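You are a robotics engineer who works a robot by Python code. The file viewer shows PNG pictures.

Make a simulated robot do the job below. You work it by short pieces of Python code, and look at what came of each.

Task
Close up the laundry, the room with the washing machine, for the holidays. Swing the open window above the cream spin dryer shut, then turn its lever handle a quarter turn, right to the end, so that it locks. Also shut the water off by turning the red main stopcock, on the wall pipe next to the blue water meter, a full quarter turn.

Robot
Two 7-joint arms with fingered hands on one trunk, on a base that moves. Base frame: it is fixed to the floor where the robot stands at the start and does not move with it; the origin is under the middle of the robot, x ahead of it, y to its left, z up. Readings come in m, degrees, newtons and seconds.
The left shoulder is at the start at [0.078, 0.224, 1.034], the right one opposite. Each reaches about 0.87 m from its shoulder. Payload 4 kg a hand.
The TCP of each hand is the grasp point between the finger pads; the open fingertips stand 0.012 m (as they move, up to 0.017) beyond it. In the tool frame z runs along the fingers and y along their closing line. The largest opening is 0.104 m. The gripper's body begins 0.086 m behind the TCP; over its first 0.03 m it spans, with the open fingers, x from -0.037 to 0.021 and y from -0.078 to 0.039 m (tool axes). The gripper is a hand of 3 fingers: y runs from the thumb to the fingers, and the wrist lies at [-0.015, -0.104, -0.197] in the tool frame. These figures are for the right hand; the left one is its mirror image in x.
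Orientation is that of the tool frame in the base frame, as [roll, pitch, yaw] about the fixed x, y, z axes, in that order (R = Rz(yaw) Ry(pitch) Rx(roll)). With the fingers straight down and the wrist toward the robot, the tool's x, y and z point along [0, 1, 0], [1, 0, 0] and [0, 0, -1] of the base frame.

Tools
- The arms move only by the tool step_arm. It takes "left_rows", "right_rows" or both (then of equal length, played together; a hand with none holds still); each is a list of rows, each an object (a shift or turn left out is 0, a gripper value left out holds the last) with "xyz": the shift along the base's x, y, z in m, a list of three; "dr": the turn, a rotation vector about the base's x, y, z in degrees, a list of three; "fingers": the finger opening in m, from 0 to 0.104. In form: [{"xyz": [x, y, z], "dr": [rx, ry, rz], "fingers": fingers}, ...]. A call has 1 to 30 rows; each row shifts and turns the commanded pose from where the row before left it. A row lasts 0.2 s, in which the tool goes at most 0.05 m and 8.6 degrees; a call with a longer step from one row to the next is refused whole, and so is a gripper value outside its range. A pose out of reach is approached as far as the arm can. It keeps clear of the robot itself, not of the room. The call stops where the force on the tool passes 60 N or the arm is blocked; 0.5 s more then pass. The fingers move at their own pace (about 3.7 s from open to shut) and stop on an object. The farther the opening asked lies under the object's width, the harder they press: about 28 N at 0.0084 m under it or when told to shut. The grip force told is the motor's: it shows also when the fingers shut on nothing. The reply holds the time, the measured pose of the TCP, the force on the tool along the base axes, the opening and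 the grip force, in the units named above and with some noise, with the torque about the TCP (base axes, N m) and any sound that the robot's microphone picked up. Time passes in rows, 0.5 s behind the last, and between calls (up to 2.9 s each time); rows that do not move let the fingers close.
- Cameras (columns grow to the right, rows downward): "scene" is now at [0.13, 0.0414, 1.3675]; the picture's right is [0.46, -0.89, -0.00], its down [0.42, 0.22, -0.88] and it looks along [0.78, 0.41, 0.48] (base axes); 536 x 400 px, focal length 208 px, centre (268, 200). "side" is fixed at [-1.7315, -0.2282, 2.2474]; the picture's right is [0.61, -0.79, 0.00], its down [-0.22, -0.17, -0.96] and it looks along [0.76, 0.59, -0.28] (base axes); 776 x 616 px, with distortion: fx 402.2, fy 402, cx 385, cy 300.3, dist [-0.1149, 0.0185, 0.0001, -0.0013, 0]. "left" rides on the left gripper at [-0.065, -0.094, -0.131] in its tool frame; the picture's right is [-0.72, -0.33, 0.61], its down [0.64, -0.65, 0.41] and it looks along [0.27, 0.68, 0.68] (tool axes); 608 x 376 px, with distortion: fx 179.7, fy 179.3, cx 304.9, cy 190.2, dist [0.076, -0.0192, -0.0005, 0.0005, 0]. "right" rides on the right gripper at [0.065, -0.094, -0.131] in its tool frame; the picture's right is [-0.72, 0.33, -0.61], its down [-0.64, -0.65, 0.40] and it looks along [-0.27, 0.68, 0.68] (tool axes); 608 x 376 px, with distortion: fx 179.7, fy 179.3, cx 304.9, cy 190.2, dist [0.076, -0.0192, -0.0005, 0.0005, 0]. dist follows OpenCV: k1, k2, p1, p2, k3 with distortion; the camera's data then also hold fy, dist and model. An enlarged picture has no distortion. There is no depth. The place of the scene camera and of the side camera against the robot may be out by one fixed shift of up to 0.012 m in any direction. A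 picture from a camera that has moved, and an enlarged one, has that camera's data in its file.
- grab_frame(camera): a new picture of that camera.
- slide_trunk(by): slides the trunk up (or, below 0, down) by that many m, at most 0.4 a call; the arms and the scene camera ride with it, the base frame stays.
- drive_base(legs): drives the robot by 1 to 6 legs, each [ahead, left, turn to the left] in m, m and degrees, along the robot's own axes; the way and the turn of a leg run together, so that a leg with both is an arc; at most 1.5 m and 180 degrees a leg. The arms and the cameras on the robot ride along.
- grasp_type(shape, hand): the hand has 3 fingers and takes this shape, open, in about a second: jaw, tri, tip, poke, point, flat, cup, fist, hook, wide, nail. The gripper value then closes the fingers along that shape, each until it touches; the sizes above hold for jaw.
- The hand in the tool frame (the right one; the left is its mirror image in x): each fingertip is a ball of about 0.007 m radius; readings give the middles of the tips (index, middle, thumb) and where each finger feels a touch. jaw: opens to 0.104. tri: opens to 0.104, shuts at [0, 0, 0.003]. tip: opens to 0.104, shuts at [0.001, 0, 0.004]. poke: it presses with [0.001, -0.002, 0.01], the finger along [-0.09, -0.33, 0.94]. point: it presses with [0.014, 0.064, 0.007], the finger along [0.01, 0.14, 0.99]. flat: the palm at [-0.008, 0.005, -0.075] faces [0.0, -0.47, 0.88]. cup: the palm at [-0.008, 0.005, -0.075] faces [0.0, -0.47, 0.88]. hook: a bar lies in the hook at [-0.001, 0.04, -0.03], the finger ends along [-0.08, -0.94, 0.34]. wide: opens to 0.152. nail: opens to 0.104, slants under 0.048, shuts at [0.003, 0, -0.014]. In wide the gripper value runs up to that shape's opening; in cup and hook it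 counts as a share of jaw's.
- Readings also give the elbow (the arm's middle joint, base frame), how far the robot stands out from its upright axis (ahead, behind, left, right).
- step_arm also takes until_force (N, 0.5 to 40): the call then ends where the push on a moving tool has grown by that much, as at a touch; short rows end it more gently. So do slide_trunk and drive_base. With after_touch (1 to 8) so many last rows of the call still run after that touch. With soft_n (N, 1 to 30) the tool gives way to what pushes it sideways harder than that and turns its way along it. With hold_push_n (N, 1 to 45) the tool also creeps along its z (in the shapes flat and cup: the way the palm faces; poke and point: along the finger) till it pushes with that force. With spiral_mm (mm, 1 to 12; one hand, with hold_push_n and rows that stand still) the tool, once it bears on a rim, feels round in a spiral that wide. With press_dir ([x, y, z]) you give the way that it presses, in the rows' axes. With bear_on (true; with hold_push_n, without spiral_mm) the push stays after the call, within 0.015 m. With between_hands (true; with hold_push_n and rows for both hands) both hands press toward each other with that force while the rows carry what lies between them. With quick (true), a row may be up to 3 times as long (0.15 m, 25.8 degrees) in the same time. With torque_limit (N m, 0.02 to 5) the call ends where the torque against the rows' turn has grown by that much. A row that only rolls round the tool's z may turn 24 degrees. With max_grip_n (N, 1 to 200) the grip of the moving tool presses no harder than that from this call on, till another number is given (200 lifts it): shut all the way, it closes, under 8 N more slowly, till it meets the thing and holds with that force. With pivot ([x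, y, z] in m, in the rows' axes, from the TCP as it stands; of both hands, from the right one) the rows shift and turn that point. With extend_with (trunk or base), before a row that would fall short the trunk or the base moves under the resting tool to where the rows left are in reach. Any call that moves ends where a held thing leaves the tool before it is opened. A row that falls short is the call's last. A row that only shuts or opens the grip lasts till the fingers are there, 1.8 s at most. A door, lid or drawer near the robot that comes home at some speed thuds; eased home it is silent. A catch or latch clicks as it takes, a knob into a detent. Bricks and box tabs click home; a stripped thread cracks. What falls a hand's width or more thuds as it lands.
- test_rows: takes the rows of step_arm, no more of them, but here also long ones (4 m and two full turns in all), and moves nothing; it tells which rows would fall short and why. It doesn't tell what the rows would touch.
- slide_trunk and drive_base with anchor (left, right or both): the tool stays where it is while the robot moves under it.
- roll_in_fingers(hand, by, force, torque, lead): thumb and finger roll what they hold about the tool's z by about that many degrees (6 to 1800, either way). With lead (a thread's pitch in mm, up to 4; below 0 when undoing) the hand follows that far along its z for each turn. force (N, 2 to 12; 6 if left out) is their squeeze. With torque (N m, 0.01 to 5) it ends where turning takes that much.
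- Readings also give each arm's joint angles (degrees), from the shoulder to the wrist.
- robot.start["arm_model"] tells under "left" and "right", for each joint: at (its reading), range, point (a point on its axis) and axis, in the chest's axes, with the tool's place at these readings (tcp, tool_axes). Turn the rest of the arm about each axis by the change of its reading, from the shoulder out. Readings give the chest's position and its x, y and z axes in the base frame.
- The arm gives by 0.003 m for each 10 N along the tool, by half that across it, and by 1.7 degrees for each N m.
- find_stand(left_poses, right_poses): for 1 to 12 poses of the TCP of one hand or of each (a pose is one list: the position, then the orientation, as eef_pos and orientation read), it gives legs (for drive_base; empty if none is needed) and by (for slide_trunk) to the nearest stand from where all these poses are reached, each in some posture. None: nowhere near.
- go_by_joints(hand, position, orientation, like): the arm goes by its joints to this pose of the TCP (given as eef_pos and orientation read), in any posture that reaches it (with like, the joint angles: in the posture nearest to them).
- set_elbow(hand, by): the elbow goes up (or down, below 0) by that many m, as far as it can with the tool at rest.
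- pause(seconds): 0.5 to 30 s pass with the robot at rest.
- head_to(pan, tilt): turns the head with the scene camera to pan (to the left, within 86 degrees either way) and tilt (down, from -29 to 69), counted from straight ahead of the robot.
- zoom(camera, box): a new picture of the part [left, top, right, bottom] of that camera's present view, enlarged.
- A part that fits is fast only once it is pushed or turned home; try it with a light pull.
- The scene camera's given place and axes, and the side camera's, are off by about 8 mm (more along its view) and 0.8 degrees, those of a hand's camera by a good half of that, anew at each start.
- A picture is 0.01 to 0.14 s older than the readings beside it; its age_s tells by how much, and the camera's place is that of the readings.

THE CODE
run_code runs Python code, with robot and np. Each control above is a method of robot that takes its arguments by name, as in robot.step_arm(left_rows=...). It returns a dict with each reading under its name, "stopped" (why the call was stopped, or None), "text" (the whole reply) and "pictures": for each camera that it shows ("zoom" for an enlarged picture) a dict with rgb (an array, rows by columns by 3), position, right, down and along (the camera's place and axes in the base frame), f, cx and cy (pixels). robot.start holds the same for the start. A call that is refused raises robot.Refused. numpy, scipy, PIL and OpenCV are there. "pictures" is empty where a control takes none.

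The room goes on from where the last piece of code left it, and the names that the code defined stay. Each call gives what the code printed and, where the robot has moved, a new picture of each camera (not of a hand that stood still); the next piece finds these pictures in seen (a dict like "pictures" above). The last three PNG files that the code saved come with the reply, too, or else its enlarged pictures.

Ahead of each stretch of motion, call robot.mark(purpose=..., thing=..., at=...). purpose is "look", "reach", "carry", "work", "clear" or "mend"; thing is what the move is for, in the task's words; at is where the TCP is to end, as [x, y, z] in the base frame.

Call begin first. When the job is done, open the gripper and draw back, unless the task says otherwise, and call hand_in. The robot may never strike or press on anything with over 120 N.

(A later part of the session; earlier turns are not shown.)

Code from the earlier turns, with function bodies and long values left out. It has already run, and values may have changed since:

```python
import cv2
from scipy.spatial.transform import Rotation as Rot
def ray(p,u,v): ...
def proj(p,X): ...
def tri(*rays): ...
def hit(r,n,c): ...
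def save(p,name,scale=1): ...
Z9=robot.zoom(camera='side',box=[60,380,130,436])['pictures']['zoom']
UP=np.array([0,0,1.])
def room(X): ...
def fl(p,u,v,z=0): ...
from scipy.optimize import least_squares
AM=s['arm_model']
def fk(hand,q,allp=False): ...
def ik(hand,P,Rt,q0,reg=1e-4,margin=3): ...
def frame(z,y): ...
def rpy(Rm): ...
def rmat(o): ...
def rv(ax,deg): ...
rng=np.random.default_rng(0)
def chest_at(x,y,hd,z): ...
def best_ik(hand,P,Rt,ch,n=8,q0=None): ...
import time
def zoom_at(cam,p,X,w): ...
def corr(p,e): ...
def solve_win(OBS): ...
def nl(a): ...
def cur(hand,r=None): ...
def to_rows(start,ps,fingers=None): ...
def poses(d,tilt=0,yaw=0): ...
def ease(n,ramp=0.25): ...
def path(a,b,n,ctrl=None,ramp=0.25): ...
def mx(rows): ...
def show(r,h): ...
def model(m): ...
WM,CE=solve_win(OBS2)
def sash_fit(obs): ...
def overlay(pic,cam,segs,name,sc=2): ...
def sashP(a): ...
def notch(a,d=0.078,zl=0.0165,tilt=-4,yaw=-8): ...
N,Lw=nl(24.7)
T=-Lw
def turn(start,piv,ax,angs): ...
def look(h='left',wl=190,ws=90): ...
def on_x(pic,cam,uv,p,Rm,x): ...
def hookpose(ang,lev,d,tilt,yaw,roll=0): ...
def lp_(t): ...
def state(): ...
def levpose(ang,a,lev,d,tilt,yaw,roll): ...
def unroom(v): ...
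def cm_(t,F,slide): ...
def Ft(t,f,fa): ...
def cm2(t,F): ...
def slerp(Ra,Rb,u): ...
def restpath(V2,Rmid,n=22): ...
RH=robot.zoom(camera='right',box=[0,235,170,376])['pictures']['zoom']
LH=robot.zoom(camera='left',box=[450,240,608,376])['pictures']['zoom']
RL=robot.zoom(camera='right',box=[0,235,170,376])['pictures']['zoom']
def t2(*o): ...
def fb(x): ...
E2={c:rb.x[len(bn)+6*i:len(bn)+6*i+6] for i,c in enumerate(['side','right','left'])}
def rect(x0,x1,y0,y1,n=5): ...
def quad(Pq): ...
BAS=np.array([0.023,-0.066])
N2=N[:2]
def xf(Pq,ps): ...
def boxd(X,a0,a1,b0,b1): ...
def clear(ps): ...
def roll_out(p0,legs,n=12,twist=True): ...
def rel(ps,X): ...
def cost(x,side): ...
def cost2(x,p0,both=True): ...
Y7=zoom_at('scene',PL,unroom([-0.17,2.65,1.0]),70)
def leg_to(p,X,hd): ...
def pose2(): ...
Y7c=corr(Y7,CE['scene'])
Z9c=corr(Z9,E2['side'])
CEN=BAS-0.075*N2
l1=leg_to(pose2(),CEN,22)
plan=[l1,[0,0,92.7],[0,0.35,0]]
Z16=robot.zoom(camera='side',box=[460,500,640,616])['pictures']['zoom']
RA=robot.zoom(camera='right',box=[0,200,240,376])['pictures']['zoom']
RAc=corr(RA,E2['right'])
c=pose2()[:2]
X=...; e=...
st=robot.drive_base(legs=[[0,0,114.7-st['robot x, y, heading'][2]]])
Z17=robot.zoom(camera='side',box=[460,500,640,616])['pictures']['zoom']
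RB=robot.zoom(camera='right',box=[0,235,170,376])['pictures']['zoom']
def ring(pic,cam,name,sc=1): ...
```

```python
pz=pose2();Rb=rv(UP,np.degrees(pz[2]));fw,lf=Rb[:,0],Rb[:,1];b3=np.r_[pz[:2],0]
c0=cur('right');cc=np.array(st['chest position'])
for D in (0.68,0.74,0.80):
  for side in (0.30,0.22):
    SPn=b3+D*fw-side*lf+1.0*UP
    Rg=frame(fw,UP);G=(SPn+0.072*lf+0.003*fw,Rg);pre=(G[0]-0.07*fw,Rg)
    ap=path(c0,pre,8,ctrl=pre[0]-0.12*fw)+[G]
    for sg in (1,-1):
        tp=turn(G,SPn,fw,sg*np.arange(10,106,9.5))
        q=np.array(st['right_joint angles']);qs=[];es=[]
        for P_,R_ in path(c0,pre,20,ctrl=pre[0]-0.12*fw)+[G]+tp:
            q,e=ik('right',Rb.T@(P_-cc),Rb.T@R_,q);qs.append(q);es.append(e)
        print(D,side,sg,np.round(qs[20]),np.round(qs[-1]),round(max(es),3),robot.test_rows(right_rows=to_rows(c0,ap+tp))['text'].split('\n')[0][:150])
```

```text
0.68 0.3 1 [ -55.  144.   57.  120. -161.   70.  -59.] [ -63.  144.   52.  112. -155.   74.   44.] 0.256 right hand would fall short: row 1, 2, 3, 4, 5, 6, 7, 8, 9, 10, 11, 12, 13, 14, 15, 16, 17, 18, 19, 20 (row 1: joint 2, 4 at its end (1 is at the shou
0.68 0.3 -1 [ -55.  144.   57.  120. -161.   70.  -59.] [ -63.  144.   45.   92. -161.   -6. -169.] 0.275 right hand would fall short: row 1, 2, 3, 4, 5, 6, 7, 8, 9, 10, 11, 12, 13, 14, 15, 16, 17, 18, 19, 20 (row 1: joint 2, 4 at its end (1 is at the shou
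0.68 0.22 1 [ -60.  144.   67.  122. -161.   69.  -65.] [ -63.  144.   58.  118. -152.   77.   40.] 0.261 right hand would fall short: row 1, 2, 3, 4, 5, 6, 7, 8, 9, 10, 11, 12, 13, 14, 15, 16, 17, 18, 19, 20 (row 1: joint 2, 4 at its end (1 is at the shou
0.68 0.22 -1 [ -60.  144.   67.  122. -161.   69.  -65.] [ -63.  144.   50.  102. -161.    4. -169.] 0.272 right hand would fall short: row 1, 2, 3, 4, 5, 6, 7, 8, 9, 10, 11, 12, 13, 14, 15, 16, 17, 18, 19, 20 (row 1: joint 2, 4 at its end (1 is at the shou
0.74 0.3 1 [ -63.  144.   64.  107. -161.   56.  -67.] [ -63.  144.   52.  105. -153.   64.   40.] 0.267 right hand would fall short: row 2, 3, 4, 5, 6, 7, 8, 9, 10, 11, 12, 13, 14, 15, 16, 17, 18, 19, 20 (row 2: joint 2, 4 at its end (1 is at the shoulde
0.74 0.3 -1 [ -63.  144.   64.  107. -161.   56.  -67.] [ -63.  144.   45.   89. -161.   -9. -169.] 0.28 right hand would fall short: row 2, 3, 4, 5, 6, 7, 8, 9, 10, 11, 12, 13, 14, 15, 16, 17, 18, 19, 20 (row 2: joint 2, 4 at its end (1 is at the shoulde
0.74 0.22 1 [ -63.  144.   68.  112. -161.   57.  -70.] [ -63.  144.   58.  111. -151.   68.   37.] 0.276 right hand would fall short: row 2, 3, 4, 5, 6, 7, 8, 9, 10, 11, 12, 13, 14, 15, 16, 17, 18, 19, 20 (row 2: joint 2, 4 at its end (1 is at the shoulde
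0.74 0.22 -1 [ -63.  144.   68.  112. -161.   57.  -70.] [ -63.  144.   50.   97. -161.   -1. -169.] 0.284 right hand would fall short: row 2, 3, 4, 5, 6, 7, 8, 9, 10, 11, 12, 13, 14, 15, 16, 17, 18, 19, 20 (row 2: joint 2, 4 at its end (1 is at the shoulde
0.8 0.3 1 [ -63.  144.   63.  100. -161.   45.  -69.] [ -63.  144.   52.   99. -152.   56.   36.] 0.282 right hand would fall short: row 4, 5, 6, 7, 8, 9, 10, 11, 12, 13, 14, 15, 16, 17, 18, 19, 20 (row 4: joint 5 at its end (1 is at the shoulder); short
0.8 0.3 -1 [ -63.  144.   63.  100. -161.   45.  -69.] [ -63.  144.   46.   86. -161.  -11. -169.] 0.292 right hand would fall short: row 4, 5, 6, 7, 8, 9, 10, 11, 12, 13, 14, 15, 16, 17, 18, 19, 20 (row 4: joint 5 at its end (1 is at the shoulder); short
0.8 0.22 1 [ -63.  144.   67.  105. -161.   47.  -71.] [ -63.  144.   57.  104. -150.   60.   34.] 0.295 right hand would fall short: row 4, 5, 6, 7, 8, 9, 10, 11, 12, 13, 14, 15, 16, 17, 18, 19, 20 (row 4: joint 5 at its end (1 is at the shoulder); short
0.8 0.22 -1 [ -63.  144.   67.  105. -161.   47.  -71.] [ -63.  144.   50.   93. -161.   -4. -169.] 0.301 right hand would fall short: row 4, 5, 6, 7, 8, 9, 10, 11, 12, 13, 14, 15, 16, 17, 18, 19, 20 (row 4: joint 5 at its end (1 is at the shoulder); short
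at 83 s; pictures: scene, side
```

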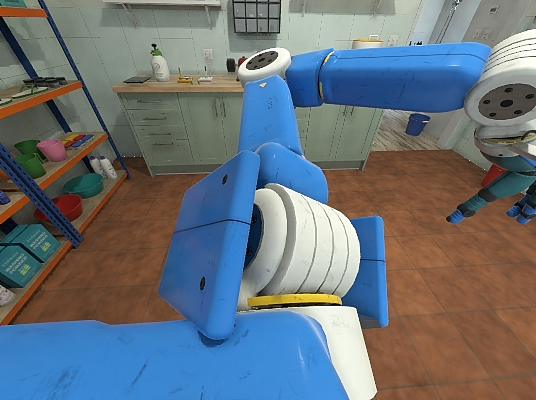

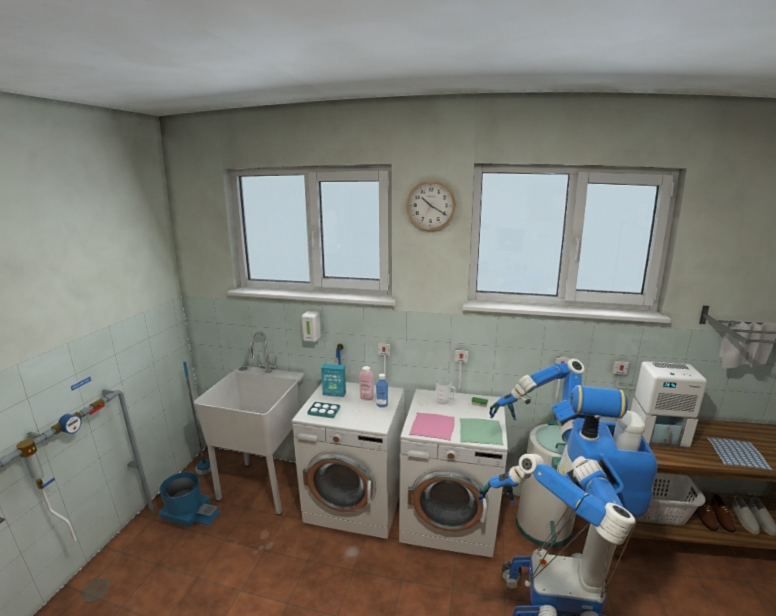

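```python
ex=np.array([1.,0,0]);ey=np.array([0,1.,0]);Rg=frame(ex,UP)
def track(hand,q,ps):
    qs=[];em=0
    for P_,R_ in ps:
        q,e=ik(hand,P_,R_,q);qs.append(q);em=max(em,e)
        if e>0.01: break
    return np.array(qs),em
t0=time.time()
for hand,side in (('right',0.30),('left',0.15)):
  qc=np.array(st[hand+'_joint angles']);rg=np.array(AM[hand]['range'])
  for D,dz in ((0.76,-0.12),(0.74,0.08)):
    SPn=np.array([D,-side,dz]);G=(SPn+0.072*ey+0.003*ex,Rg);sols=[]
    for k in range(14):
        q,e=ik(hand,G[0],G[1],rng.uniform(rg[:,0],rg[:,1])*0.7)
        if e>1e-3: continue
        o=[]
        for sg in (1,-1):
            qs,em=track(hand,q,turn(G,SPn,ex,sg*np.arange(20,101,20)))
            o.append((round(float(em),3),int(np.minimum(qs-rg[:,0],rg[:,1]-qs).min()),int(np.abs(qs[:,5]).min())))
        print(hand,D,dz,np.round(q),'elb',np.round(fk(hand,q,True)[2][3],2),o,'dq',int(np.abs(q-qc).max()))
print(time.time()-t0)
```

```text
right 0.76 -0.12 [ 50.  48. -66.  78. -76. -65. 139.] elb [ 0.31 -0.41 -0.12] [(0.0, 11, 69), (0.0, 37, 30)] dq 269
right 0.76 -0.12 [  41.  -20.   49.   77.  109.  -41. -136.] elb [ 0.27 -0.11 -0.23] [(0.013, 3, 12), (0.0, 9, 47)] dq 192
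right 0.76 -0.12 [ 28.  -1.  14.  77. -17.  24.  14.] elb [ 0.25 -0.21 -0.27] [(0.0, 3, 12), (0.0, 32, 28)] dq 143
right 0.76 -0.12 [ 37. -16.  41.  77. -63.  36.  41.] elb [ 0.26 -0.13 -0.24] [(0.0, 3, 12), (0.0, 13, 42)] dq 171
right 0.76 -0.12 [  32.   31.  -27.   77. -108.  -41.  140.] elb [ 0.27 -0.36 -0.22] [(0.0, 26, 41), (0.0, 11, 21)] dq 270
right 0.76 -0.12 [ 34. -13.  33.  77. -53.  32.  36.] elb [ 0.26 -0.15 -0.25] [(0.0, 3, 12), (0.0, 18, 38)] dq 166
right 0.76 -0.12 [ 37.  39. -41.  77. -94. -50. 138.] elb [ 0.28 -0.39 -0.18] [(0.0, 28, 53), (0.0, 24, 24)] dq 267
right 0.76 -0.12 [27.  7.  4. 77. 12. 24. -6.] elb [ 0.25 -0.25 -0.27] [(0.0, 3, 13), (0.0, 41, 21)] dq 123
right 0.76 -0.12 [ 28.  -1.  15.  77. -19.  25.  16.] elb [ 0.25 -0.21 -0.27] [(0.0, 3, 12), (0.0, 31, 28)] dq 145
right 0.76 -0.12 [ 28.  21. -14.  77.  53.  32. -32.] elb [ 0.25 -0.32 -0.25] [(0.0, 10, 27), (0.0, 53, 20)] dq 136
right 0.76 -0.12 [  41.  -20.   49.   77.  109.  -41. -136.] elb [ 0.27 -0.11 -0.23] [(0.013, 3, 12), (0.0, 9, 47)] dq 192
right 0.76 -0.12 [ 27.  17.  -9.  77.  42.  29. -26.] elb [ 0.25 -0.3  -0.26] [(0.0, 3, 16), (0.0, 50, 20)] dq 126
right 0.76 -0.12 [ 36.  38. -39.  77. -97. -48. 138.] elb [ 0.28 -0.38 -0.19] [(0.0, 30, 50), (0.0, 22, 23)] dq 267
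right 0.74 0.08 [ 41.  -4.  22.  98.  49. -14. -57.] elb [ 0.3  -0.18 -0.22] [(0.0, 3, 13), (0.0, 41, 8)] dq 132
right 0.74 0.08 [  52.  -20.   43.   98. -120.   29.   94.] elb [ 0.31 -0.1  -0.18] [(0.035, 3, 9), (0.0, 11, 39)] dq 224
right 0.74 0.08 [ 41.  -4.  22.  98.  49. -14. -56.] elb [ 0.3  -0.18 -0.22] [(0.0, 3, 13), (0.0, 41, 8)] dq 132
right 0.74 0.08 [ 55.  59. -48.  99. 126.  51. -65.] elb [ 0.3  -0.45 -0.06] [(0.0, 3, 60), (0.0, 46, 18)] dq 209
right 0.74 0.08 [38.  7. 10. 98. -0. -8.  4.] elb [ 0.3  -0.24 -0.23] [(0.0, 3, 11), (0.0, 47, 1)] dq 133
right 0.74 0.08 [38.  5. 12. 98. 10. -8. -9.] elb [ 0.3  -0.24 -0.23] [(0.0, 3, 10), (0.0, 47, 1)] dq 121
right 0.74 0.08 [ 39.   3.  15.  98.  25.  -9. -26.] elb [ 0.3  -0.22 -0.23] [(0.0, 3, 11), (0.0, 47, 1)] dq 120
right 0.74 0.08 [  52.  -20.   43.   98. -120.   29.   94.] elb [ 0.31 -0.1  -0.18] [(0.035, 3, 9), (0.0, 11, 39)] dq 224
right 0.74 0.08 [ 50.  56. -41.  98. -56. -47. 111.] elb [ 0.3  -0.44 -0.08] [(0.0, 28, 56), (0.0, 21, 18)] dq 240
right 0.74 0.08 [ 38.  29.  -9.  98. -59. -22.  84.] elb [ 0.3  -0.35 -0.2 ] [(0.0, 23, 32), (0.0, 47, 3)] dq 213
right 0.74 0.08 [ 67.  65. -66.  99. -50. -60. 123.] elb [ 0.31 -0.46 -0.  ] [(0.0, 22, 68), (0.0, 31, 20)] dq 252
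right 0.74 0.08 [ 37.  20.  -1.  98. -50. -14.  65.] elb [ 0.3  -0.31 -0.22] [(0.0, 13, 22), (0.0, 47, 2)] dq 195
right 0.74 0.08 [ 39.   1.  16.  98.  32. -10. -34.] elb [ 0.3  -0.21 -0.23] [(0.0, 3, 12), (0.0, 46, 1)] dq 122
left 0.76 -0.12 [ 44. -20.  -2.  49.  23.  43. -41.] elb [ 0.28  0.08 -0.2 ] [(0.0, 6, 7), (0.017, 3, 63)] dq 134
left 0.76 -0.12 [  85.    5. -115.   50.  -26.  -89.  138.] elb [ 0.39  0.14 -0.05] [(0.0, 3, 33), (0.016, 4, 82)] dq 112
left 0.76 -0.12 [ 44. -20.  -2.  49.  23.  43. -41.] elb [ 0.28  0.08 -0.2 ] [(0.0, 6, 7), (0.017, 3, 63)] dq 134
left 0.76 -0.12 [  44.  -20.   -2.   49. -157.  -43.  139.] elb [ 0.28  0.08 -0.2 ] [(0.014, 3, 8), (0.017, 3, 63)] dq 243
left 0.76 -0.12 [ 60.   5. -63.  50. 100.  69. -58.] elb [ 0.36  0.17 -0.15] [(0.014, 3, 33), (0.017, 4, 76)] dq 138
left 0.76 -0.12 [ 46. -11. -21.  49.  50.  48. -51.] elb [ 0.3   0.12 -0.2 ] [(0.0, 13, 8), (0.017, 3, 65)] dq 125
left 0.76 -0.12 [ 44. -20.  -2.  49.  23.  43. -41.] elb [ 0.28  0.08 -0.2 ] [(0.0, 6, 7), (0.017, 3, 63)] dq 134
left 0.76 -0.12 [ 44. -20.  -2.  49.  23.  43. -41.] elb [ 0.28  0.08 -0.2 ] [(0.0, 6, 7), (0.017, 3, 63)] dq 134
left 0.76 -0.12 [ 45. -13. -17.  49.  45.  47. -50.] elb [ 0.3   0.11 -0.21] [(0.0, 13, 8), (0.017, 3, 64)] dq 127
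left 0.76 -0.12 [ 44. -20.  -2.  49.  23.  43. -41.] elb [ 0.28  0.08 -0.2 ] [(0.0, 6, 7), (0.017, 3, 63)] dq 134
left 0.76 -0.12 [ 55.   2. -52.  50.  88.  63. -58.] elb [ 0.34  0.16 -0.17] [(0.014, 3, 32), (0.017, 4, 73)] dq 132
left 0.74 0.08 [ 54.  -8. -20.  75. -90. -36.  84.] elb [ 0.33  0.13 -0.17] [(0.0, 26, 27), (0.04, 3, 51)] dq 175
left 0.74 0.08 [ 76.  19. -62.  77. -52. -69.  98.] elb [ 0.4   0.22 -0.05] [(0.0, 24, 13), (0.04, 3, 78)] dq 138
left 0.74 0.08 [ 60.   5. -35.  76. -74. -50.  87.] elb [ 0.37  0.18 -0.14] [(0.0, 36, 20), (0.04, 3, 61)] dq 160
left 0.74 0.08 [ 54.  -7. -21.  75. -88. -37.  84.] elb [ 0.34  0.13 -0.17] [(0.0, 26, 26), (0.04, 3, 52)] dq 174
left 0.74 0.08 [ 51. -20.  -5.  75.  70.  24. -91.] elb [ 0.3   0.08 -0.18] [(0.007, 3, 14), (0.021, 3, 43)] dq 138
left 0.74 0.08 [ 63.   8. -40.  76. 110.  53. -92.] elb [ 0.37  0.19 -0.13] [(0.007, 3, 14), (0.021, 3, 65)] dq 138
left 0.74 0.08 [ 64.   9. -42.  76. -68. -55.  89.] elb [ 0.38  0.19 -0.12] [(0.0, 37, 17), (0.04, 3, 66)] dq 154
left 0.74 0.08 [ 58.   2. -32.  76. -78. -47.  86.] elb [ 0.36  0.17 -0.15] [(0.0, 34, 22), (0.04, 3, 59)] dq 163
left 0.74 0.08 [ 60.   4. -34.  76. -75. -49.  87.] elb [ 0.36  0.17 -0.14] [(0.0, 35, 21), (0.04, 3, 61)] dq 161
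left 0.74 0.08 [ 51. -20.  -5.  75.  70.  24. -91.] elb [ 0.3   0.08 -0.18] [(0.007, 3, 14), (0.021, 3, 43)] dq 138
left 0.74 0.08 [ 58.   1. -31.  76. 102.  46. -94.] elb [ 0.36  0.16 -0.15] [(0.007, 3, 14), (0.021, 3, 58)] dq 141
left 0.74 0.08 [ 57.  -1. -28.  76. -81. -43.  85.] elb [ 0.35  0.15 -0.16] [(0.0, 31, 24), (0.04, 3, 56)] dq 167
left 0.74 0.08 [ 51. -20.  -5.  75.  70.  24. -91.] elb [ 0.3   0.08 -0.18] [(0.007, 3, 14), (0.021, 3, 43)] dq 138
13.869622707366943
at 83 s; pictures: none, as the robot has not moved
```

```python
qc=np.array(st['right_joint angles'])
qp,e=ik('right',np.array([0.76-0.09,-0.228,-0.12]),Rg,np.array([20,20,-9,97,50,25,-36.]));print(qp,e)
jp=[fk('right',qc+(qp-qc)*u,True) for u in ease(24)]
for P_,R_,pts_ in jp[::3]: print(P_,R_[:,2],pts_[3])
rows=to_rows(c0,[(cc+Rb@P_,Rb@R_) for P_,R_,_ in jp]);print(mx(rows));print(robot.test_rows(right_rows=rows)['text'].split('\n')[0])
tgt=unroom([-0.435,1.86,0])[:2]
l1=[0,0.355,0];pe=roll_out(pose2(),[l1])[-1];d=rel(pe,tgt);print(d)
legs=[l1,[1.0,0,0],[float(d[0]-1.0),float(d[1]),0.2]]
print(clear(roll_out(pose2(),legs,40)).reshape(3,-1,5).min(1))
robot.mark(purpose='reach',thing='red main stopcock',at=[float(v) for v in unroom([-0.20,2.62,1.0])])
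st=robot.head_to(pan=-15,tilt=35)
st=robot.drive_base(legs=legs);print(st['stopped'],st['robot x, y, heading'],tgt,st['time'],st.get('heard'))
Z18=robot.zoom(camera='side',box=[460,500,640,616])['pictures']['zoom'];ring(Z18,'side','a.png')
PV=robot.grab_frame(camera='scene')['pictures']['scene']
Y8=zoom_at('scene',PV,unroom([-0.16,2.62,1.0]),80);save(Y8,'y8.png',2)
```

```text
[ 11.779   17.5893  -8.5854  99.1885  50.8935  23.7119 -37.7979] 1.0336695085587045e-06
[ 0.3956 -0.2879 -0.0589] [-0.0243  0.0626 -0.9978] [ 0.041  -0.5105  0.1472]
[ 0.3951 -0.2167 -0.0649] [-0.1806  0.3928 -0.9017] [ 0.0877 -0.522   0.1283]
[ 0.3901 -0.1184 -0.0357] [-0.3906  0.7976 -0.4596] [ 0.1548 -0.5292  0.078 ]
[ 0.4063 -0.0617  0.033 ] [-0.3695  0.898   0.2388] [ 0.2077 -0.5199  0.002 ]
[ 0.4639 -0.0696  0.0929] [-0.0122  0.6298  0.7767] [ 0.2338 -0.492  -0.0855]
[ 0.5512 -0.1252  0.0926] [0.5074 0.2102 0.8357] [ 0.2319 -0.4458 -0.172 ]
[ 0.6307 -0.1897  0.013 ] [ 0.8894 -0.0454  0.4549] [ 0.2064 -0.3847 -0.2441]
[ 0.6641 -0.2213 -0.0811] [ 0.9934 -0.0383  0.1086] [ 0.1784 -0.3339 -0.2821]
(np.float64(0.044918804189761144), np.float64(16.772782390311498))
every row is in reach
[1.9246 0.0002]
[[0.0386 0.1528 0.2742 0.1158 0.241 ]
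 [0.0509 0.49   0.6008 0.3804 0.5747]
 [0.5995 0.9168 0.8782 0.38   1.2686]]
None [-1.1814, 1.5157, 115.3] [-1.1724  1.5081] 96.6 None
at 97 s; pictures: scene, right, left, side, a.png, y8.png
```

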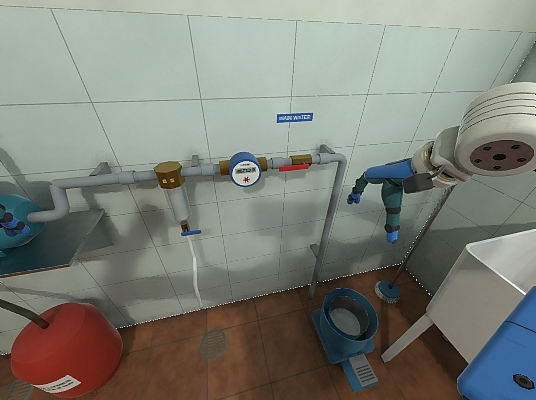

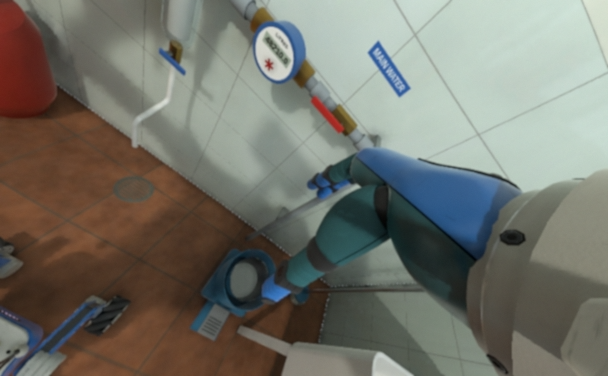

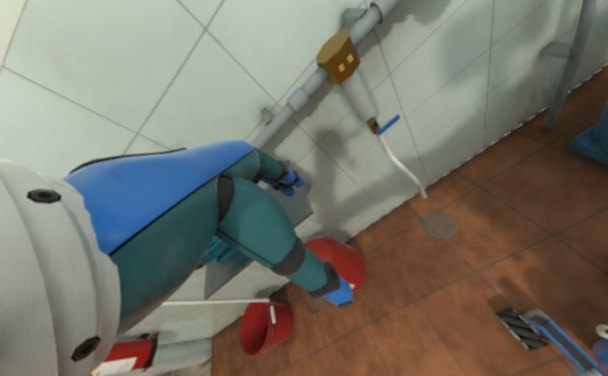

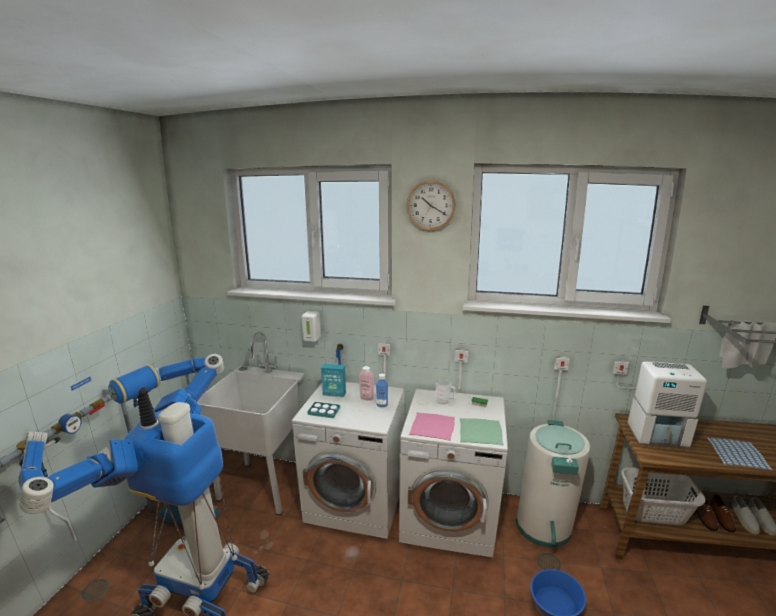

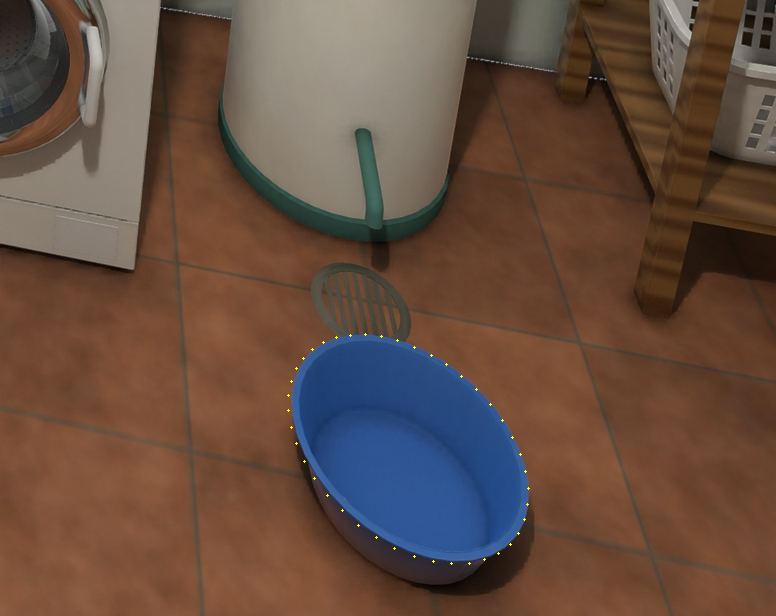

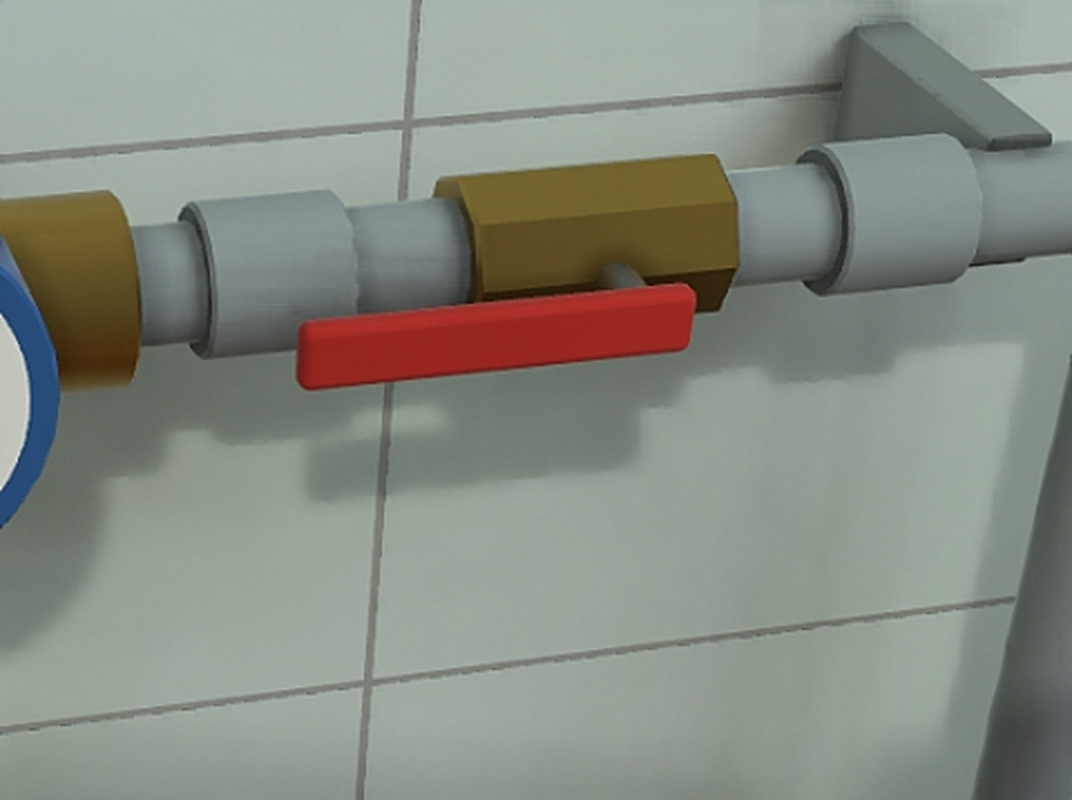

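```python
RV=robot.grab_frame(camera='right')['pictures']['right']
Y9=zoom_at('right',RV,unroom([-0.16,2.62,1.0]),110);save(Y9,'y9.png',2)
Y8c=corr(Y8,CE['scene'])
for nm,a_,b_ in (('lever tip',(301/2,357/2),(340,357)),('lever root',(693/2,317/2),(500,267)),('stem foot',(615/2,273/2),(450,268))):
    X,e=tri(ray(Y8c,*a_),ray(Z9c,*b_));print(nm,room(X),e,proj(corr(Y9,E2['right']),X)*2)
p,Rm=cur('right');tips=[p+Rm@np.array(t) for t in st['right_fingertips']]
Y10=zoom_at('scene',PV,p,110);print([proj(corr(Y10,CE['scene']),t)*2 for t in tips]);save(Y10,'y10.png',2)
```

```text
lever tip [-0.2262  2.6093  1.006 ] [0.0014, 0.0014] [386.3897 126.4352]
lever root [-0.1207  2.6101  1.0043] [0.0024, 0.0024] [718.0183 503.0674]
stem foot [-0.1331  2.6337  1.0075] [0.0019, 0.0019] [712.8708 410.24  ]
[array([321.9767, 182.1123]), array([384.7571, 173.6575]), array([703.7627, 538.5697])]
at 97 s; pictures: y9.png, y10.png
```

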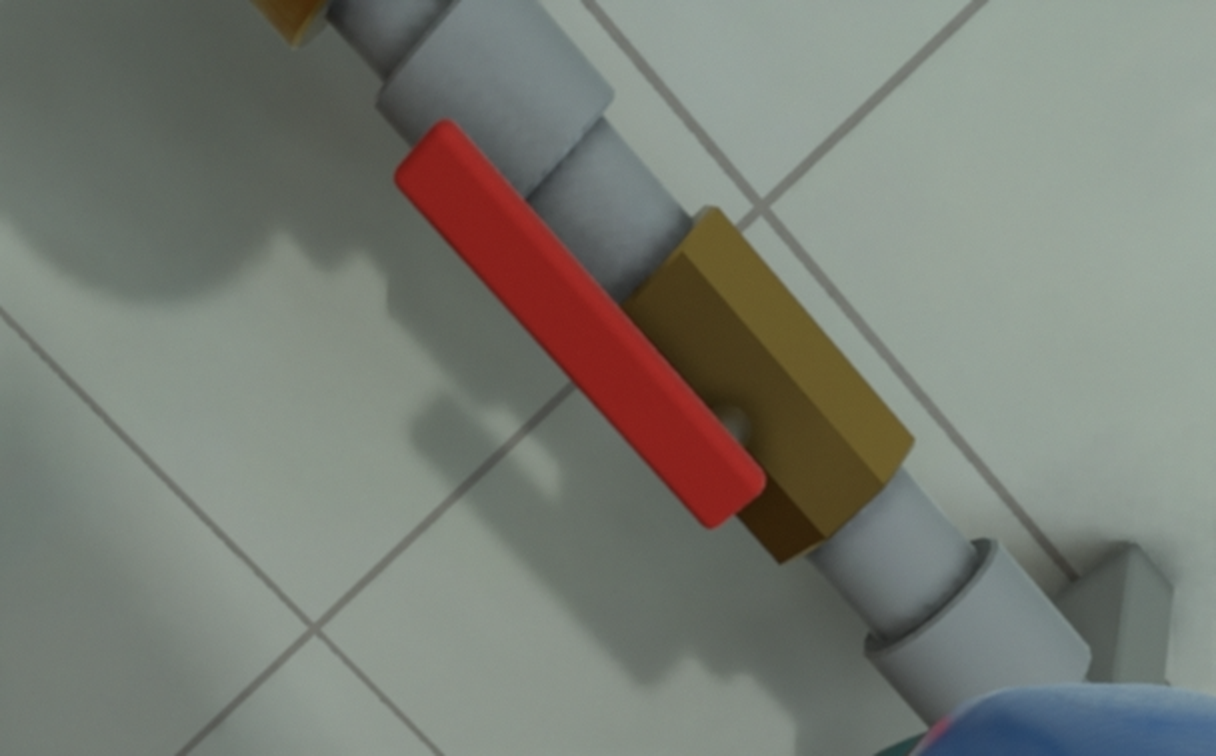

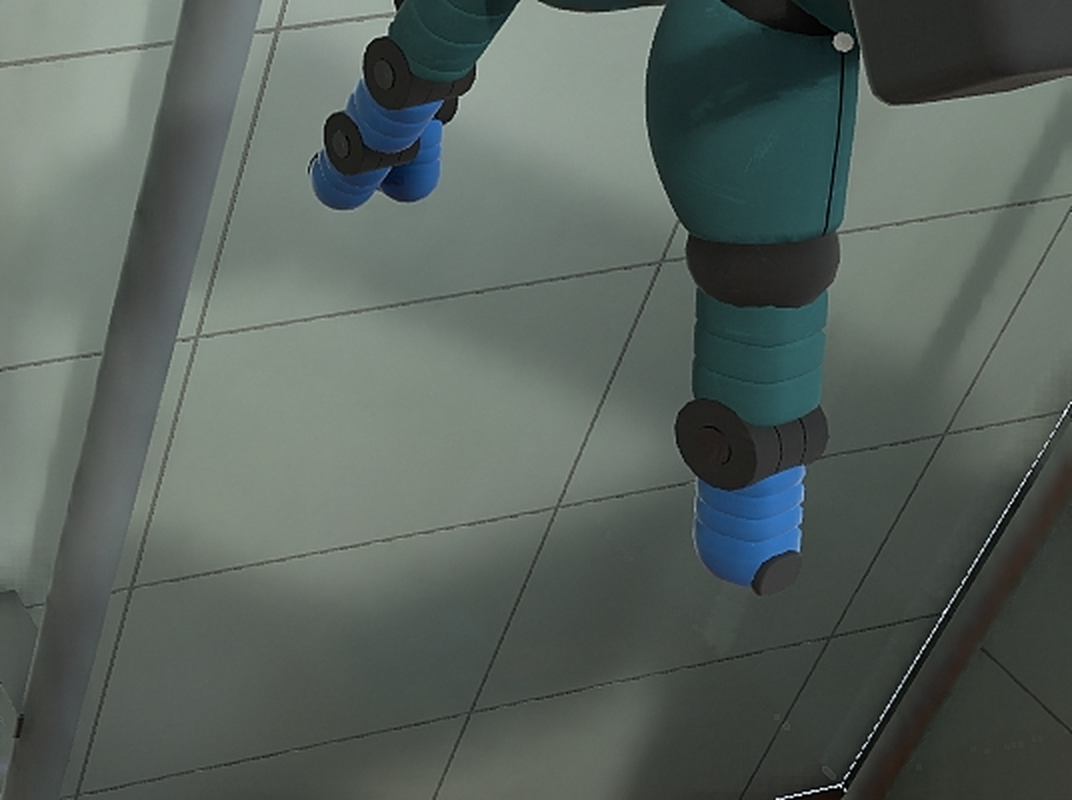

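```python
VOBS=[('tip','scene',Y8,301/2,357/2,2),('root','scene',Y8,693/2,317/2,2),('foot','scene',Y8,615/2,273/2,3),('cross','scene',Y8,406/2,125/2,1),('cross2','scene',Y8,369/2,683/2,1),
 ('hexR','scene',Y8,737/2,202/2,1.5),('hexL','scene',Y8,476/2,225/2,1.5),
 ('tip','right',Y9,421/2,147/2,2),('root','right',Y9,739/2,506/2,2),('cross','right',Y9,762/2,208/2,1),('cross2','right',Y9,316/2,629/2,1),('hexR','right',Y9,885/2,486/2,1.5),('hexL','right',Y9,683/2,252/2,1.5),
 ('tip','side',Z9,340,357,4),('root','side',Z9,500,267,4),('foot','side',Z9,450,268,4),('cross','side',Z9,278,268,3),('cross2','side',Z9,349,538,3),
 ('f0','scene',Y10,342/2,178/2,2),('f1','scene',Y10,409/2,173/2,2),('f2','scene',Y10,745/2,545/2,5)]
vn=['tip','root','foot','cross','cross2','hexR','hexL'];VF={'f0':tips[0],'f1':tips[1],'f2':tips[2]}
PRI={'scene':(np.r_[0,0,0,CE['scene'][3:]],0.012,0.25),'side':(E2['side'],0.01,0.3),'right':(E2['right'],0.003,0.25)}
def solve_v(VOBS):
    def f(x):
        Pp={k:x[3*i:3*i+3] for i,k in enumerate(vn)};Pp.update(VF);E={c:x[21+6*i:27+6*i] for i,c in enumerate(PRI)}
        res=[(proj(corr(p_,E[c]),Pp[nm])-[u,v])/sg for nm,c,p_,u,v,sg in VOBS]
        for c,(m,s1,s2) in PRI.items(): res+=[(E[c]-m)[:3]/s1,(E[c]-m)[3:]/s2]
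        res.append([(Pp['tip'][2]-Pp['root'][2])/0.001,(Pp['foot'][2]-Pp['root'][2])/0.002,(Pp['tip']-Pp['root'])@T/0.001,(Pp['cross']-Pp['cross2'])@T/0.0005,(Pp['cross']-Pp['cross2'])@N/0.0005])
        return np.concatenate(res)
    x0_=np.r_[np.concatenate([unroom(v) for v in ([-0.22,2.61,1],[-0.12,2.61,1],[-0.13,2.63,1],[-0.16,2.73,1],[-0.16,2.73,0.8],[-0.1,2.63,1.01],[-0.17,2.63,1.01])]),np.concatenate([v[0] for v in PRI.values()])]
    r=least_squares(f,x0_,x_scale='jac');sd=np.sqrt(np.diag(np.linalg.pinv(r.jac.T@r.jac)))
    V={k:r.x[3*i:3*i+3] for i,k in enumerate(vn)};E={c:r.x[21+6*i:27+6*i] for i,c in enumerate(PRI)}
    for i,k in enumerate(vn): print(k,room(V[k]),sd[3*i:3*i+3])
    print(E,r.cost,np.abs(r.fun).max());return V,E
V,E3=solve_v(VOBS)
print(room(np.r_[pose2()[:2],0]),st['right_joint angles'],room(np.array(st['right_elbow'])))
```

```text
tip [-0.2207  2.629   0.9957] [0.0024 0.0074 0.0038]
root [-0.1144  2.6289  0.9954] [0.0017 0.008  0.0039]
foot [-0.124   2.658   0.9955] [0.0022 0.0099 0.0044]
cross [-0.1457  2.7701  0.9942] [0.0023 0.009  0.0038]
cross2 [-0.1457  2.7701  0.793 ] [0.0023 0.009  0.0062]
hexR [-0.0884  2.6633  1.0103] [0.0017 0.0097 0.0042]
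hexL [-0.1617  2.6671  1.0091] [0.0021 0.0084 0.0038]
{'scene': array([-0.0003,  0.0151,  0.0032, -0.3393,  0.2679, -0.6214]), 'side': array([ 0.0015,  0.01  , -0.0045, -0.2818, -0.0788,  0.4351]), 'right': array([ 0.0004,  0.0022,  0.0008, -0.214 ,  0.232 , -0.0422])} 3.2123952816629098 1.2557777757588269
[-0.44    1.8707  0.    ] [65.9, 123.5, -46.2, 143.4, -84.1, 58.9, -130.1] [0.0626 1.9124 1.2718]
at 97 s; pictures: none, as the robot has not moved
```

```python
VS=unroom([-0.125,2.629,0.9955]);Rv=frame(T,UP)
Gv=(VS-0.078*N+0.006*T+0.003*UP,Rv);prev=(Gv[0]-0.07*T,Rv)
c0=cur('right');cc=np.array(st['chest position']);Rb=np.array(st['chest axes']).T
def vpath(Rmid,ctrl,n):
    return [((1-u)**2*c0[0]+2*u*(1-u)*ctrl+u*u*prev[0],slerp(slerp(c0[1],Rmid,u),slerp(Rmid,Rv,u),u)) for u in ease(n)]
mid=(c0[0]+prev[0])/2
cands={}
for yaw in (45,70,95):
    for pit in (25,0,-25):
        for roll in (0,40):
            Rmid=rv(UP,yaw)@rv(N,-pit)@rv(T,roll)@Rv
            ctrl=mid-0.20*np.sin(np.radians(yaw))*N+0.04*T
            ps_=vpath(Rmid,ctrl,16);rows=to_rows(c0,ps_+[Gv])
            qs,em=track('right',np.array(st['right_joint angles']),[(Rb.T@(P_-cc),Rb.T@R_) for P_,R_ in ps_])
            o=[robot.test_rows(right_rows=rows+to_rows(Gv,turn(Gv,VS,T,sg*np.arange(10,101,10))))['text'].split('\n')[0][:45] for sg in (1,-1)]
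            cands[(yaw,pit,roll)]=(Rmid,ctrl)
            print(yaw,pit,roll,'rot',int(sum(np.linalg.norm(r_['dr']) for r_ in rows)),np.round(qs[-1]),round(em,3),o)
```

```text
45 25 0 rot 104 [  18.  144.  -18.  141. -100.   12. -114.] 0.012 ['right hand would fall short: row 13, 14, 15, ', 'right hand would fall short: row 13, 14, 15, ']
45 25 40 rot 102 [ -63.  116.   60.  138. -161.   37.  -66.] 0.012 ['right hand would fall short: row 6, 7, 8, 9, ', 'right hand would fall short: row 6, 7, 8, 9, ']
45 0 0 rot 108 [  25.  144.  -21.  141.  -80.   19. -131.] 0.017 ['right hand would fall short: row 2, 3, 4, 5, ', 'right hand would fall short: row 2, 3, 4, 5, ']
45 0 40 rot 112 [  25.  144.  -22.  141.  -77.   21. -128.] 0.011 ['right hand would fall short: row 3, 4, 5, 6, ', 'right hand would fall short: row 3, 4, 5, 6, ']
45 -25 0 rot 117 [  29.  144.  -22.  141.  -72.   28. -136.] 0.012 ['right hand would fall short: row 2, 3, 4, 5, ', 'right hand would fall short: row 2, 3, 4, 5, ']
45 -25 40 rot 126 [  26.  144.  -25.  141.  -77.   17. -129.] 0.017 ['right hand would fall short: row 2, 3, 4, 5, ', 'right hand would fall short: row 2, 3, 4, 5, ']
70 25 0 rot 120 [  12.   28.   -7.  102. -161.  -11. -169.] 0.018 ['right hand would fall short: row 14, 15, 16, ', 'right hand would fall short: row 14, 15, 16, ']
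70 25 40 rot 111 [  11.   21.   -2.  106. -161.   -2. -169.] 0.021 ['right hand would fall short: row 14, 15, 16, ', 'right hand would fall short: row 14, 15, 16, ']
70 0 0 rot 124 [  25.  144.  -23.  141.  -71.   17. -140.] 0.012 ['right hand would fall short: row 3, 4, 5, 6, ', 'right hand would fall short: row 3, 4, 5, 6, ']
70 0 40 rot 123 [  10.   18.   -2.  104. -161.   -9. -169.] 0.012 ['right hand would fall short: row 5, 6, 7, 8, ', 'right hand would fall short: row 5, 6, 7, 8, ']
70 -25 0 rot 132 [  26.  144.  -25.  141.  -74.   14. -138.] 0.019 ['right hand would fall short: row 2, 3, 4, 5, ', 'right hand would fall short: row 2, 3, 4, 5, ']
70 -25 40 rot 137 [  18.  144.  -25.  141.  -45.   -2. -161.] 0.011 ['right hand would fall short: row 3, 4, 5, 6, ', 'right hand would fall short: row 3, 4, 5, 6, ']
95 25 0 rot 138 [  19.   94.  -21.  130.  -90.    8. -169.] 0.015 ['right hand would fall short: row 5, 6, 7, 8, ', 'right hand would fall short: row 5, 6, 7, 8, ']
95 25 40 rot 125 [  12.   24.   -3.  100. -161.  -10. -169.] 0.03 ['right hand would fall short: row 14, 15, 16, ', 'right hand would fall short: row 14, 15, 16, ']
95 0 0 rot 142 [  13.   25.   -6.   95. -161.  -21. -169.] 0.027 ['right hand would fall short: row 10, 11, 12, ', 'right hand would fall short: row 10, 11, 12, ']
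95 0 40 rot 137 [  12.   22.   -3.   99. -161.  -14. -169.] 0.024 ['right hand would fall short: row 15, 16, 17, ', 'right hand would fall short: row 15, 16, 17, ']
95 -25 0 rot 149 [  14.   23.   -5.   93. -161.  -25. -169.] 0.027 ['right hand would fall short: row 15, 16, 17, ', 'right hand would fall short: row 15, 16, 17, ']
95 -25 40 rot 151 [  12.   19.   -3.   97. -161.  -17. -169.] 0.019 ['right hand would fall short: row 15, 16, 17, ', 'right hand would fall short: row 15, 16, 17, ']
at 97 s; pictures: scene, side
```

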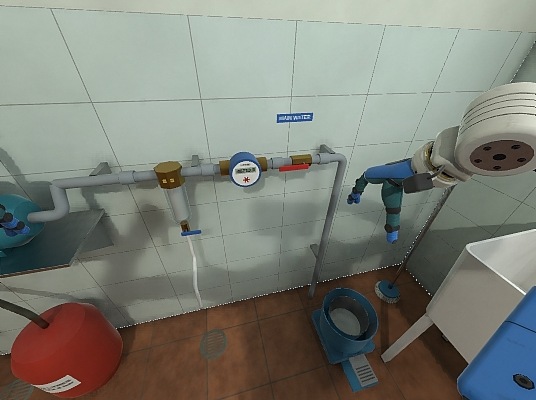

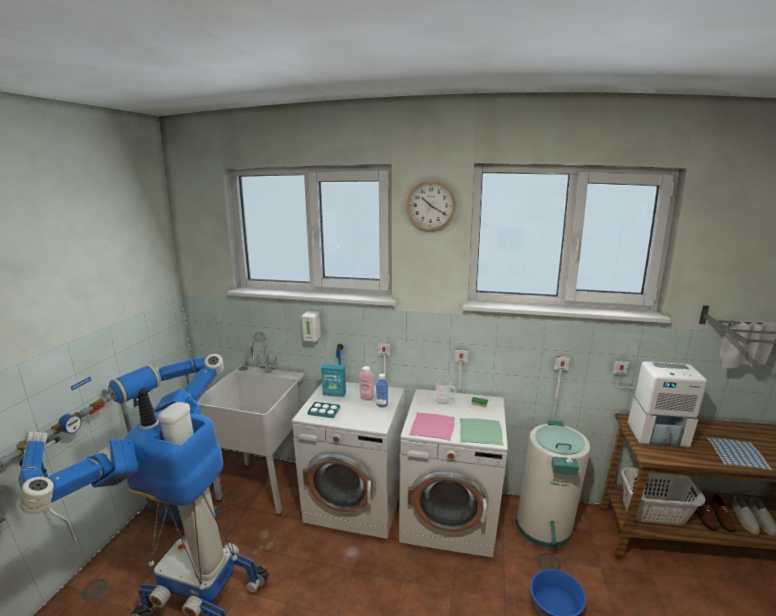

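```python
prev=(Gv[0]-0.09*T,Rv)
qp,e=ik('right',Rb.T@(prev[0]-cc),Rb.T@Rv,np.array([12,15,-5,99,40,22,-30.]));print(qp,e)
qc=np.array(st['right_joint angles']);mxb=0
for u in np.linspace(0,1,30):
    P_,R_=fk('right',qc+(qp-qc)*u)
    for t in ([0,0.074,0.011],[0,-0.068,0.011],[0.065,-0.094,-0.131]): mxb=max(mxb,(cc+Rb@(P_+R_@np.array(t)))@T)
print('farthest',mxb)
robot.mark(purpose='reach',thing='red main stopcock',at=[float(v) for v in Gv[0]])
st=robot.go_by_joints(hand='right',position=[float(v) for v in prev[0]],orientation=[float(v) for v in rpy(Rv)],like=[float(v) for v in qp])
show(st,'right')
RV2=robot.grab_frame(camera='right')['pictures']['right'];PV2=robot.grab_frame(camera='scene')['pictures']['scene']
Y11=zoom_at('right',RV2,VS-0.05*N,170);Y12=zoom_at('scene',PV2,VS-0.06*N-0.04*T,100)
save(Y11,'y11.png',2);save(Y12,'y12.png',2)
p,Rm=cur('right');tips2=[p+Rm@np.array(t) for t in st['right_fingertips']]
for k in ('tip','root','foot','hexR','hexL','cross'): print(k,proj(corr(Y11,E3['right']),V[k])*2,proj(corr(Y12,E3['scene']),V[k])*2)
print([proj(corr(Y12,E3['scene']),t)*2 for t in tips2])
```

```text
[ 10.7223  15.4804  -4.2253  99.0079  41.0178  21.379  -28.9594] 1.5663966524707007e-07
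farthest 2.557756317519636
Traceback (most recent call last):
  File "code57", line 10, in <module>
    st=robot.go_by_joints(hand='right',position=[float(v) for v in prev[0]],orientation=[float(v) for v in rpy(Rv)],like=[float(v) for v in qp])
Refused: it found no way there; nothing moved
at 97 s; pictures: scene, side
```

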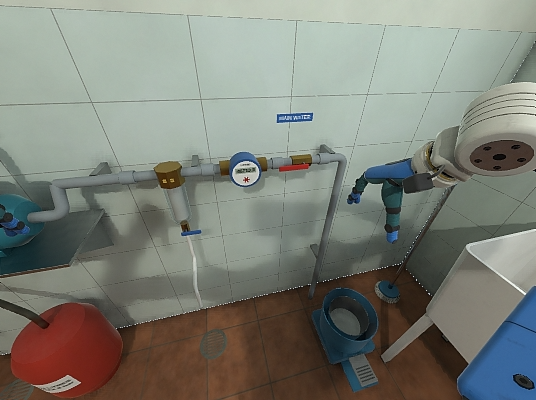

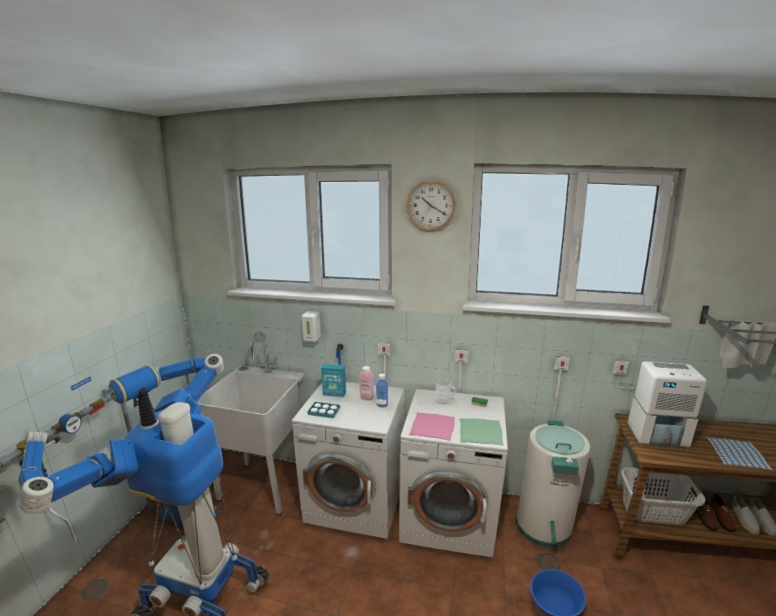

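```python
def plan_joint(qa,goal,qb,n=8,q6min=22):
    rg=np.array(AM['right']['range'])
    def f(x):
        Q=np.vstack([qa,x.reshape(n,7)]);F=[fk('right',q) for q in Q];res=[]
        for i in range(n):
            res+= [F[i+1][0]-F[i][0],0.25*Rot.from_matrix(F[i+1][1]@F[i][1].T).as_rotvec(),0.13*np.radians(Q[i+1]-Q[i]),[0.02*max(0,q6min-Q[i+1][5])]]
        res+=[30*(F[-1][0]-goal[0]),10*Rot.from_matrix(F[-1][1]@goal[1].T).as_rotvec(),0.05*np.radians(Q[-1]-qb)]
        return np.concatenate(res)
    x0_=np.array([qa+(qb-qa)*(i+1)/n for i in range(n)]).ravel()
    r=least_squares(f,x0_,bounds=(np.tile(rg[:,0]+3,n),np.tile(rg[:,1]-3,n)),x_scale=50,max_nfev=25)
    return np.vstack([qa,r.x.reshape(n,7)])
from scipy.interpolate import CubicSpline
prev=(Gv[0]-0.07*T,Rv);plans={}
for q6 in (24,35):
    Q=plan_joint(qc,(Rb.T@(prev[0]-cc),Rb.T@Rv),np.array([14,25,-15,95,62,30,-40.]),q6min=q6);print(np.round(Q))
    cs=CubicSpline(np.linspace(0,1,len(Q)),Q)
    def poses_of(cs,us): return [(cc+Rb@P_,Rb@R_) for P_,R_ in (fk('right',cs(u)) for u in us)]
    ps_=poses_of(cs,np.linspace(0,1,19)[1:]);rows=to_rows(c0,ps_+[Gv]);plans[q6]=cs
    print('rot',sum(np.linalg.norm(r_['dr']) for r_ in rows),'len',sum(np.linalg.norm(r_['xyz']) for r_ in rows))
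    print([room(p_) for p_,_ in ps_[::3]])
    for sg in (1,-1): print(sg,robot.test_rows(right_rows=rows+to_rows(Gv,turn(Gv,VS,T,sg*np.arange(10,101,10))))['text'].split('\n')[0][:220])
```

```text
[[  66.  124.  -46.  143.  -84.   59. -130.]
 [  63.  107.  -45.  124.  -64.   77. -125.]
 [  57.   92.  -46.  106.  -46.   89. -116.]
 [  50.   80.  -48.   92.  -27.   98. -104.]
 [  42.   69.  -48.   83.   -6.  100.  -90.]
 [  34.   60.  -47.   81.   16.   96.  -74.]
 [  27.   52.  -45.   85.   37.   84.  -61.]
 [  23.   46.  -40.   91.   59.   67.  -52.]
 [  22.   41.  -31.   95.   84.   46.  -50.]]
rot 284.56540815569605 len 0.42308111761046474
[array([-0.1562,  2.2741,  1.0595]), array([-0.19  ,  2.2835,  1.0557]), array([-0.2167,  2.3084,  1.0587]), array([-0.2292,  2.3557,  1.0588]), array([-0.2266,  2.426 ,  1.0472]), array([-0.2144,  2.5094,  1.0216])]
1 every row is in reach
-1 every row is in reach
[[  66.  124.  -46.  143.  -84.   59. -130.]
 [  63.  107.  -46.  124.  -64.   77. -125.]
 [  57.   92.  -47.  106.  -46.   90. -116.]
 [  50.   80.  -48.   91.  -26.   98. -104.]
 [  42.   69.  -48.   83.   -6.  100.  -90.]
 [  34.   60.  -48.   81.   16.   96.  -74.]
 [  28.   52.  -46.   85.   37.   85.  -61.]
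 [  24.   47.  -41.   91.   59.   68.  -52.]
 [  22.   42.  -32.   95.   85.   47.  -50.]]
rot 284.3918295413179 len 0.4233681521276824
[array([-0.1561,  2.274 ,  1.0595]), array([-0.19  ,  2.2831,  1.0557]), array([-0.2166,  2.3077,  1.0588]), array([-0.2291,  2.3551,  1.059 ]), array([-0.2265,  2.4255,  1.0473]), array([-0.2144,  2.5092,  1.0216])]
1 every row is in reach
-1 every row is in reach
at 97 s; pictures: scene, side
```

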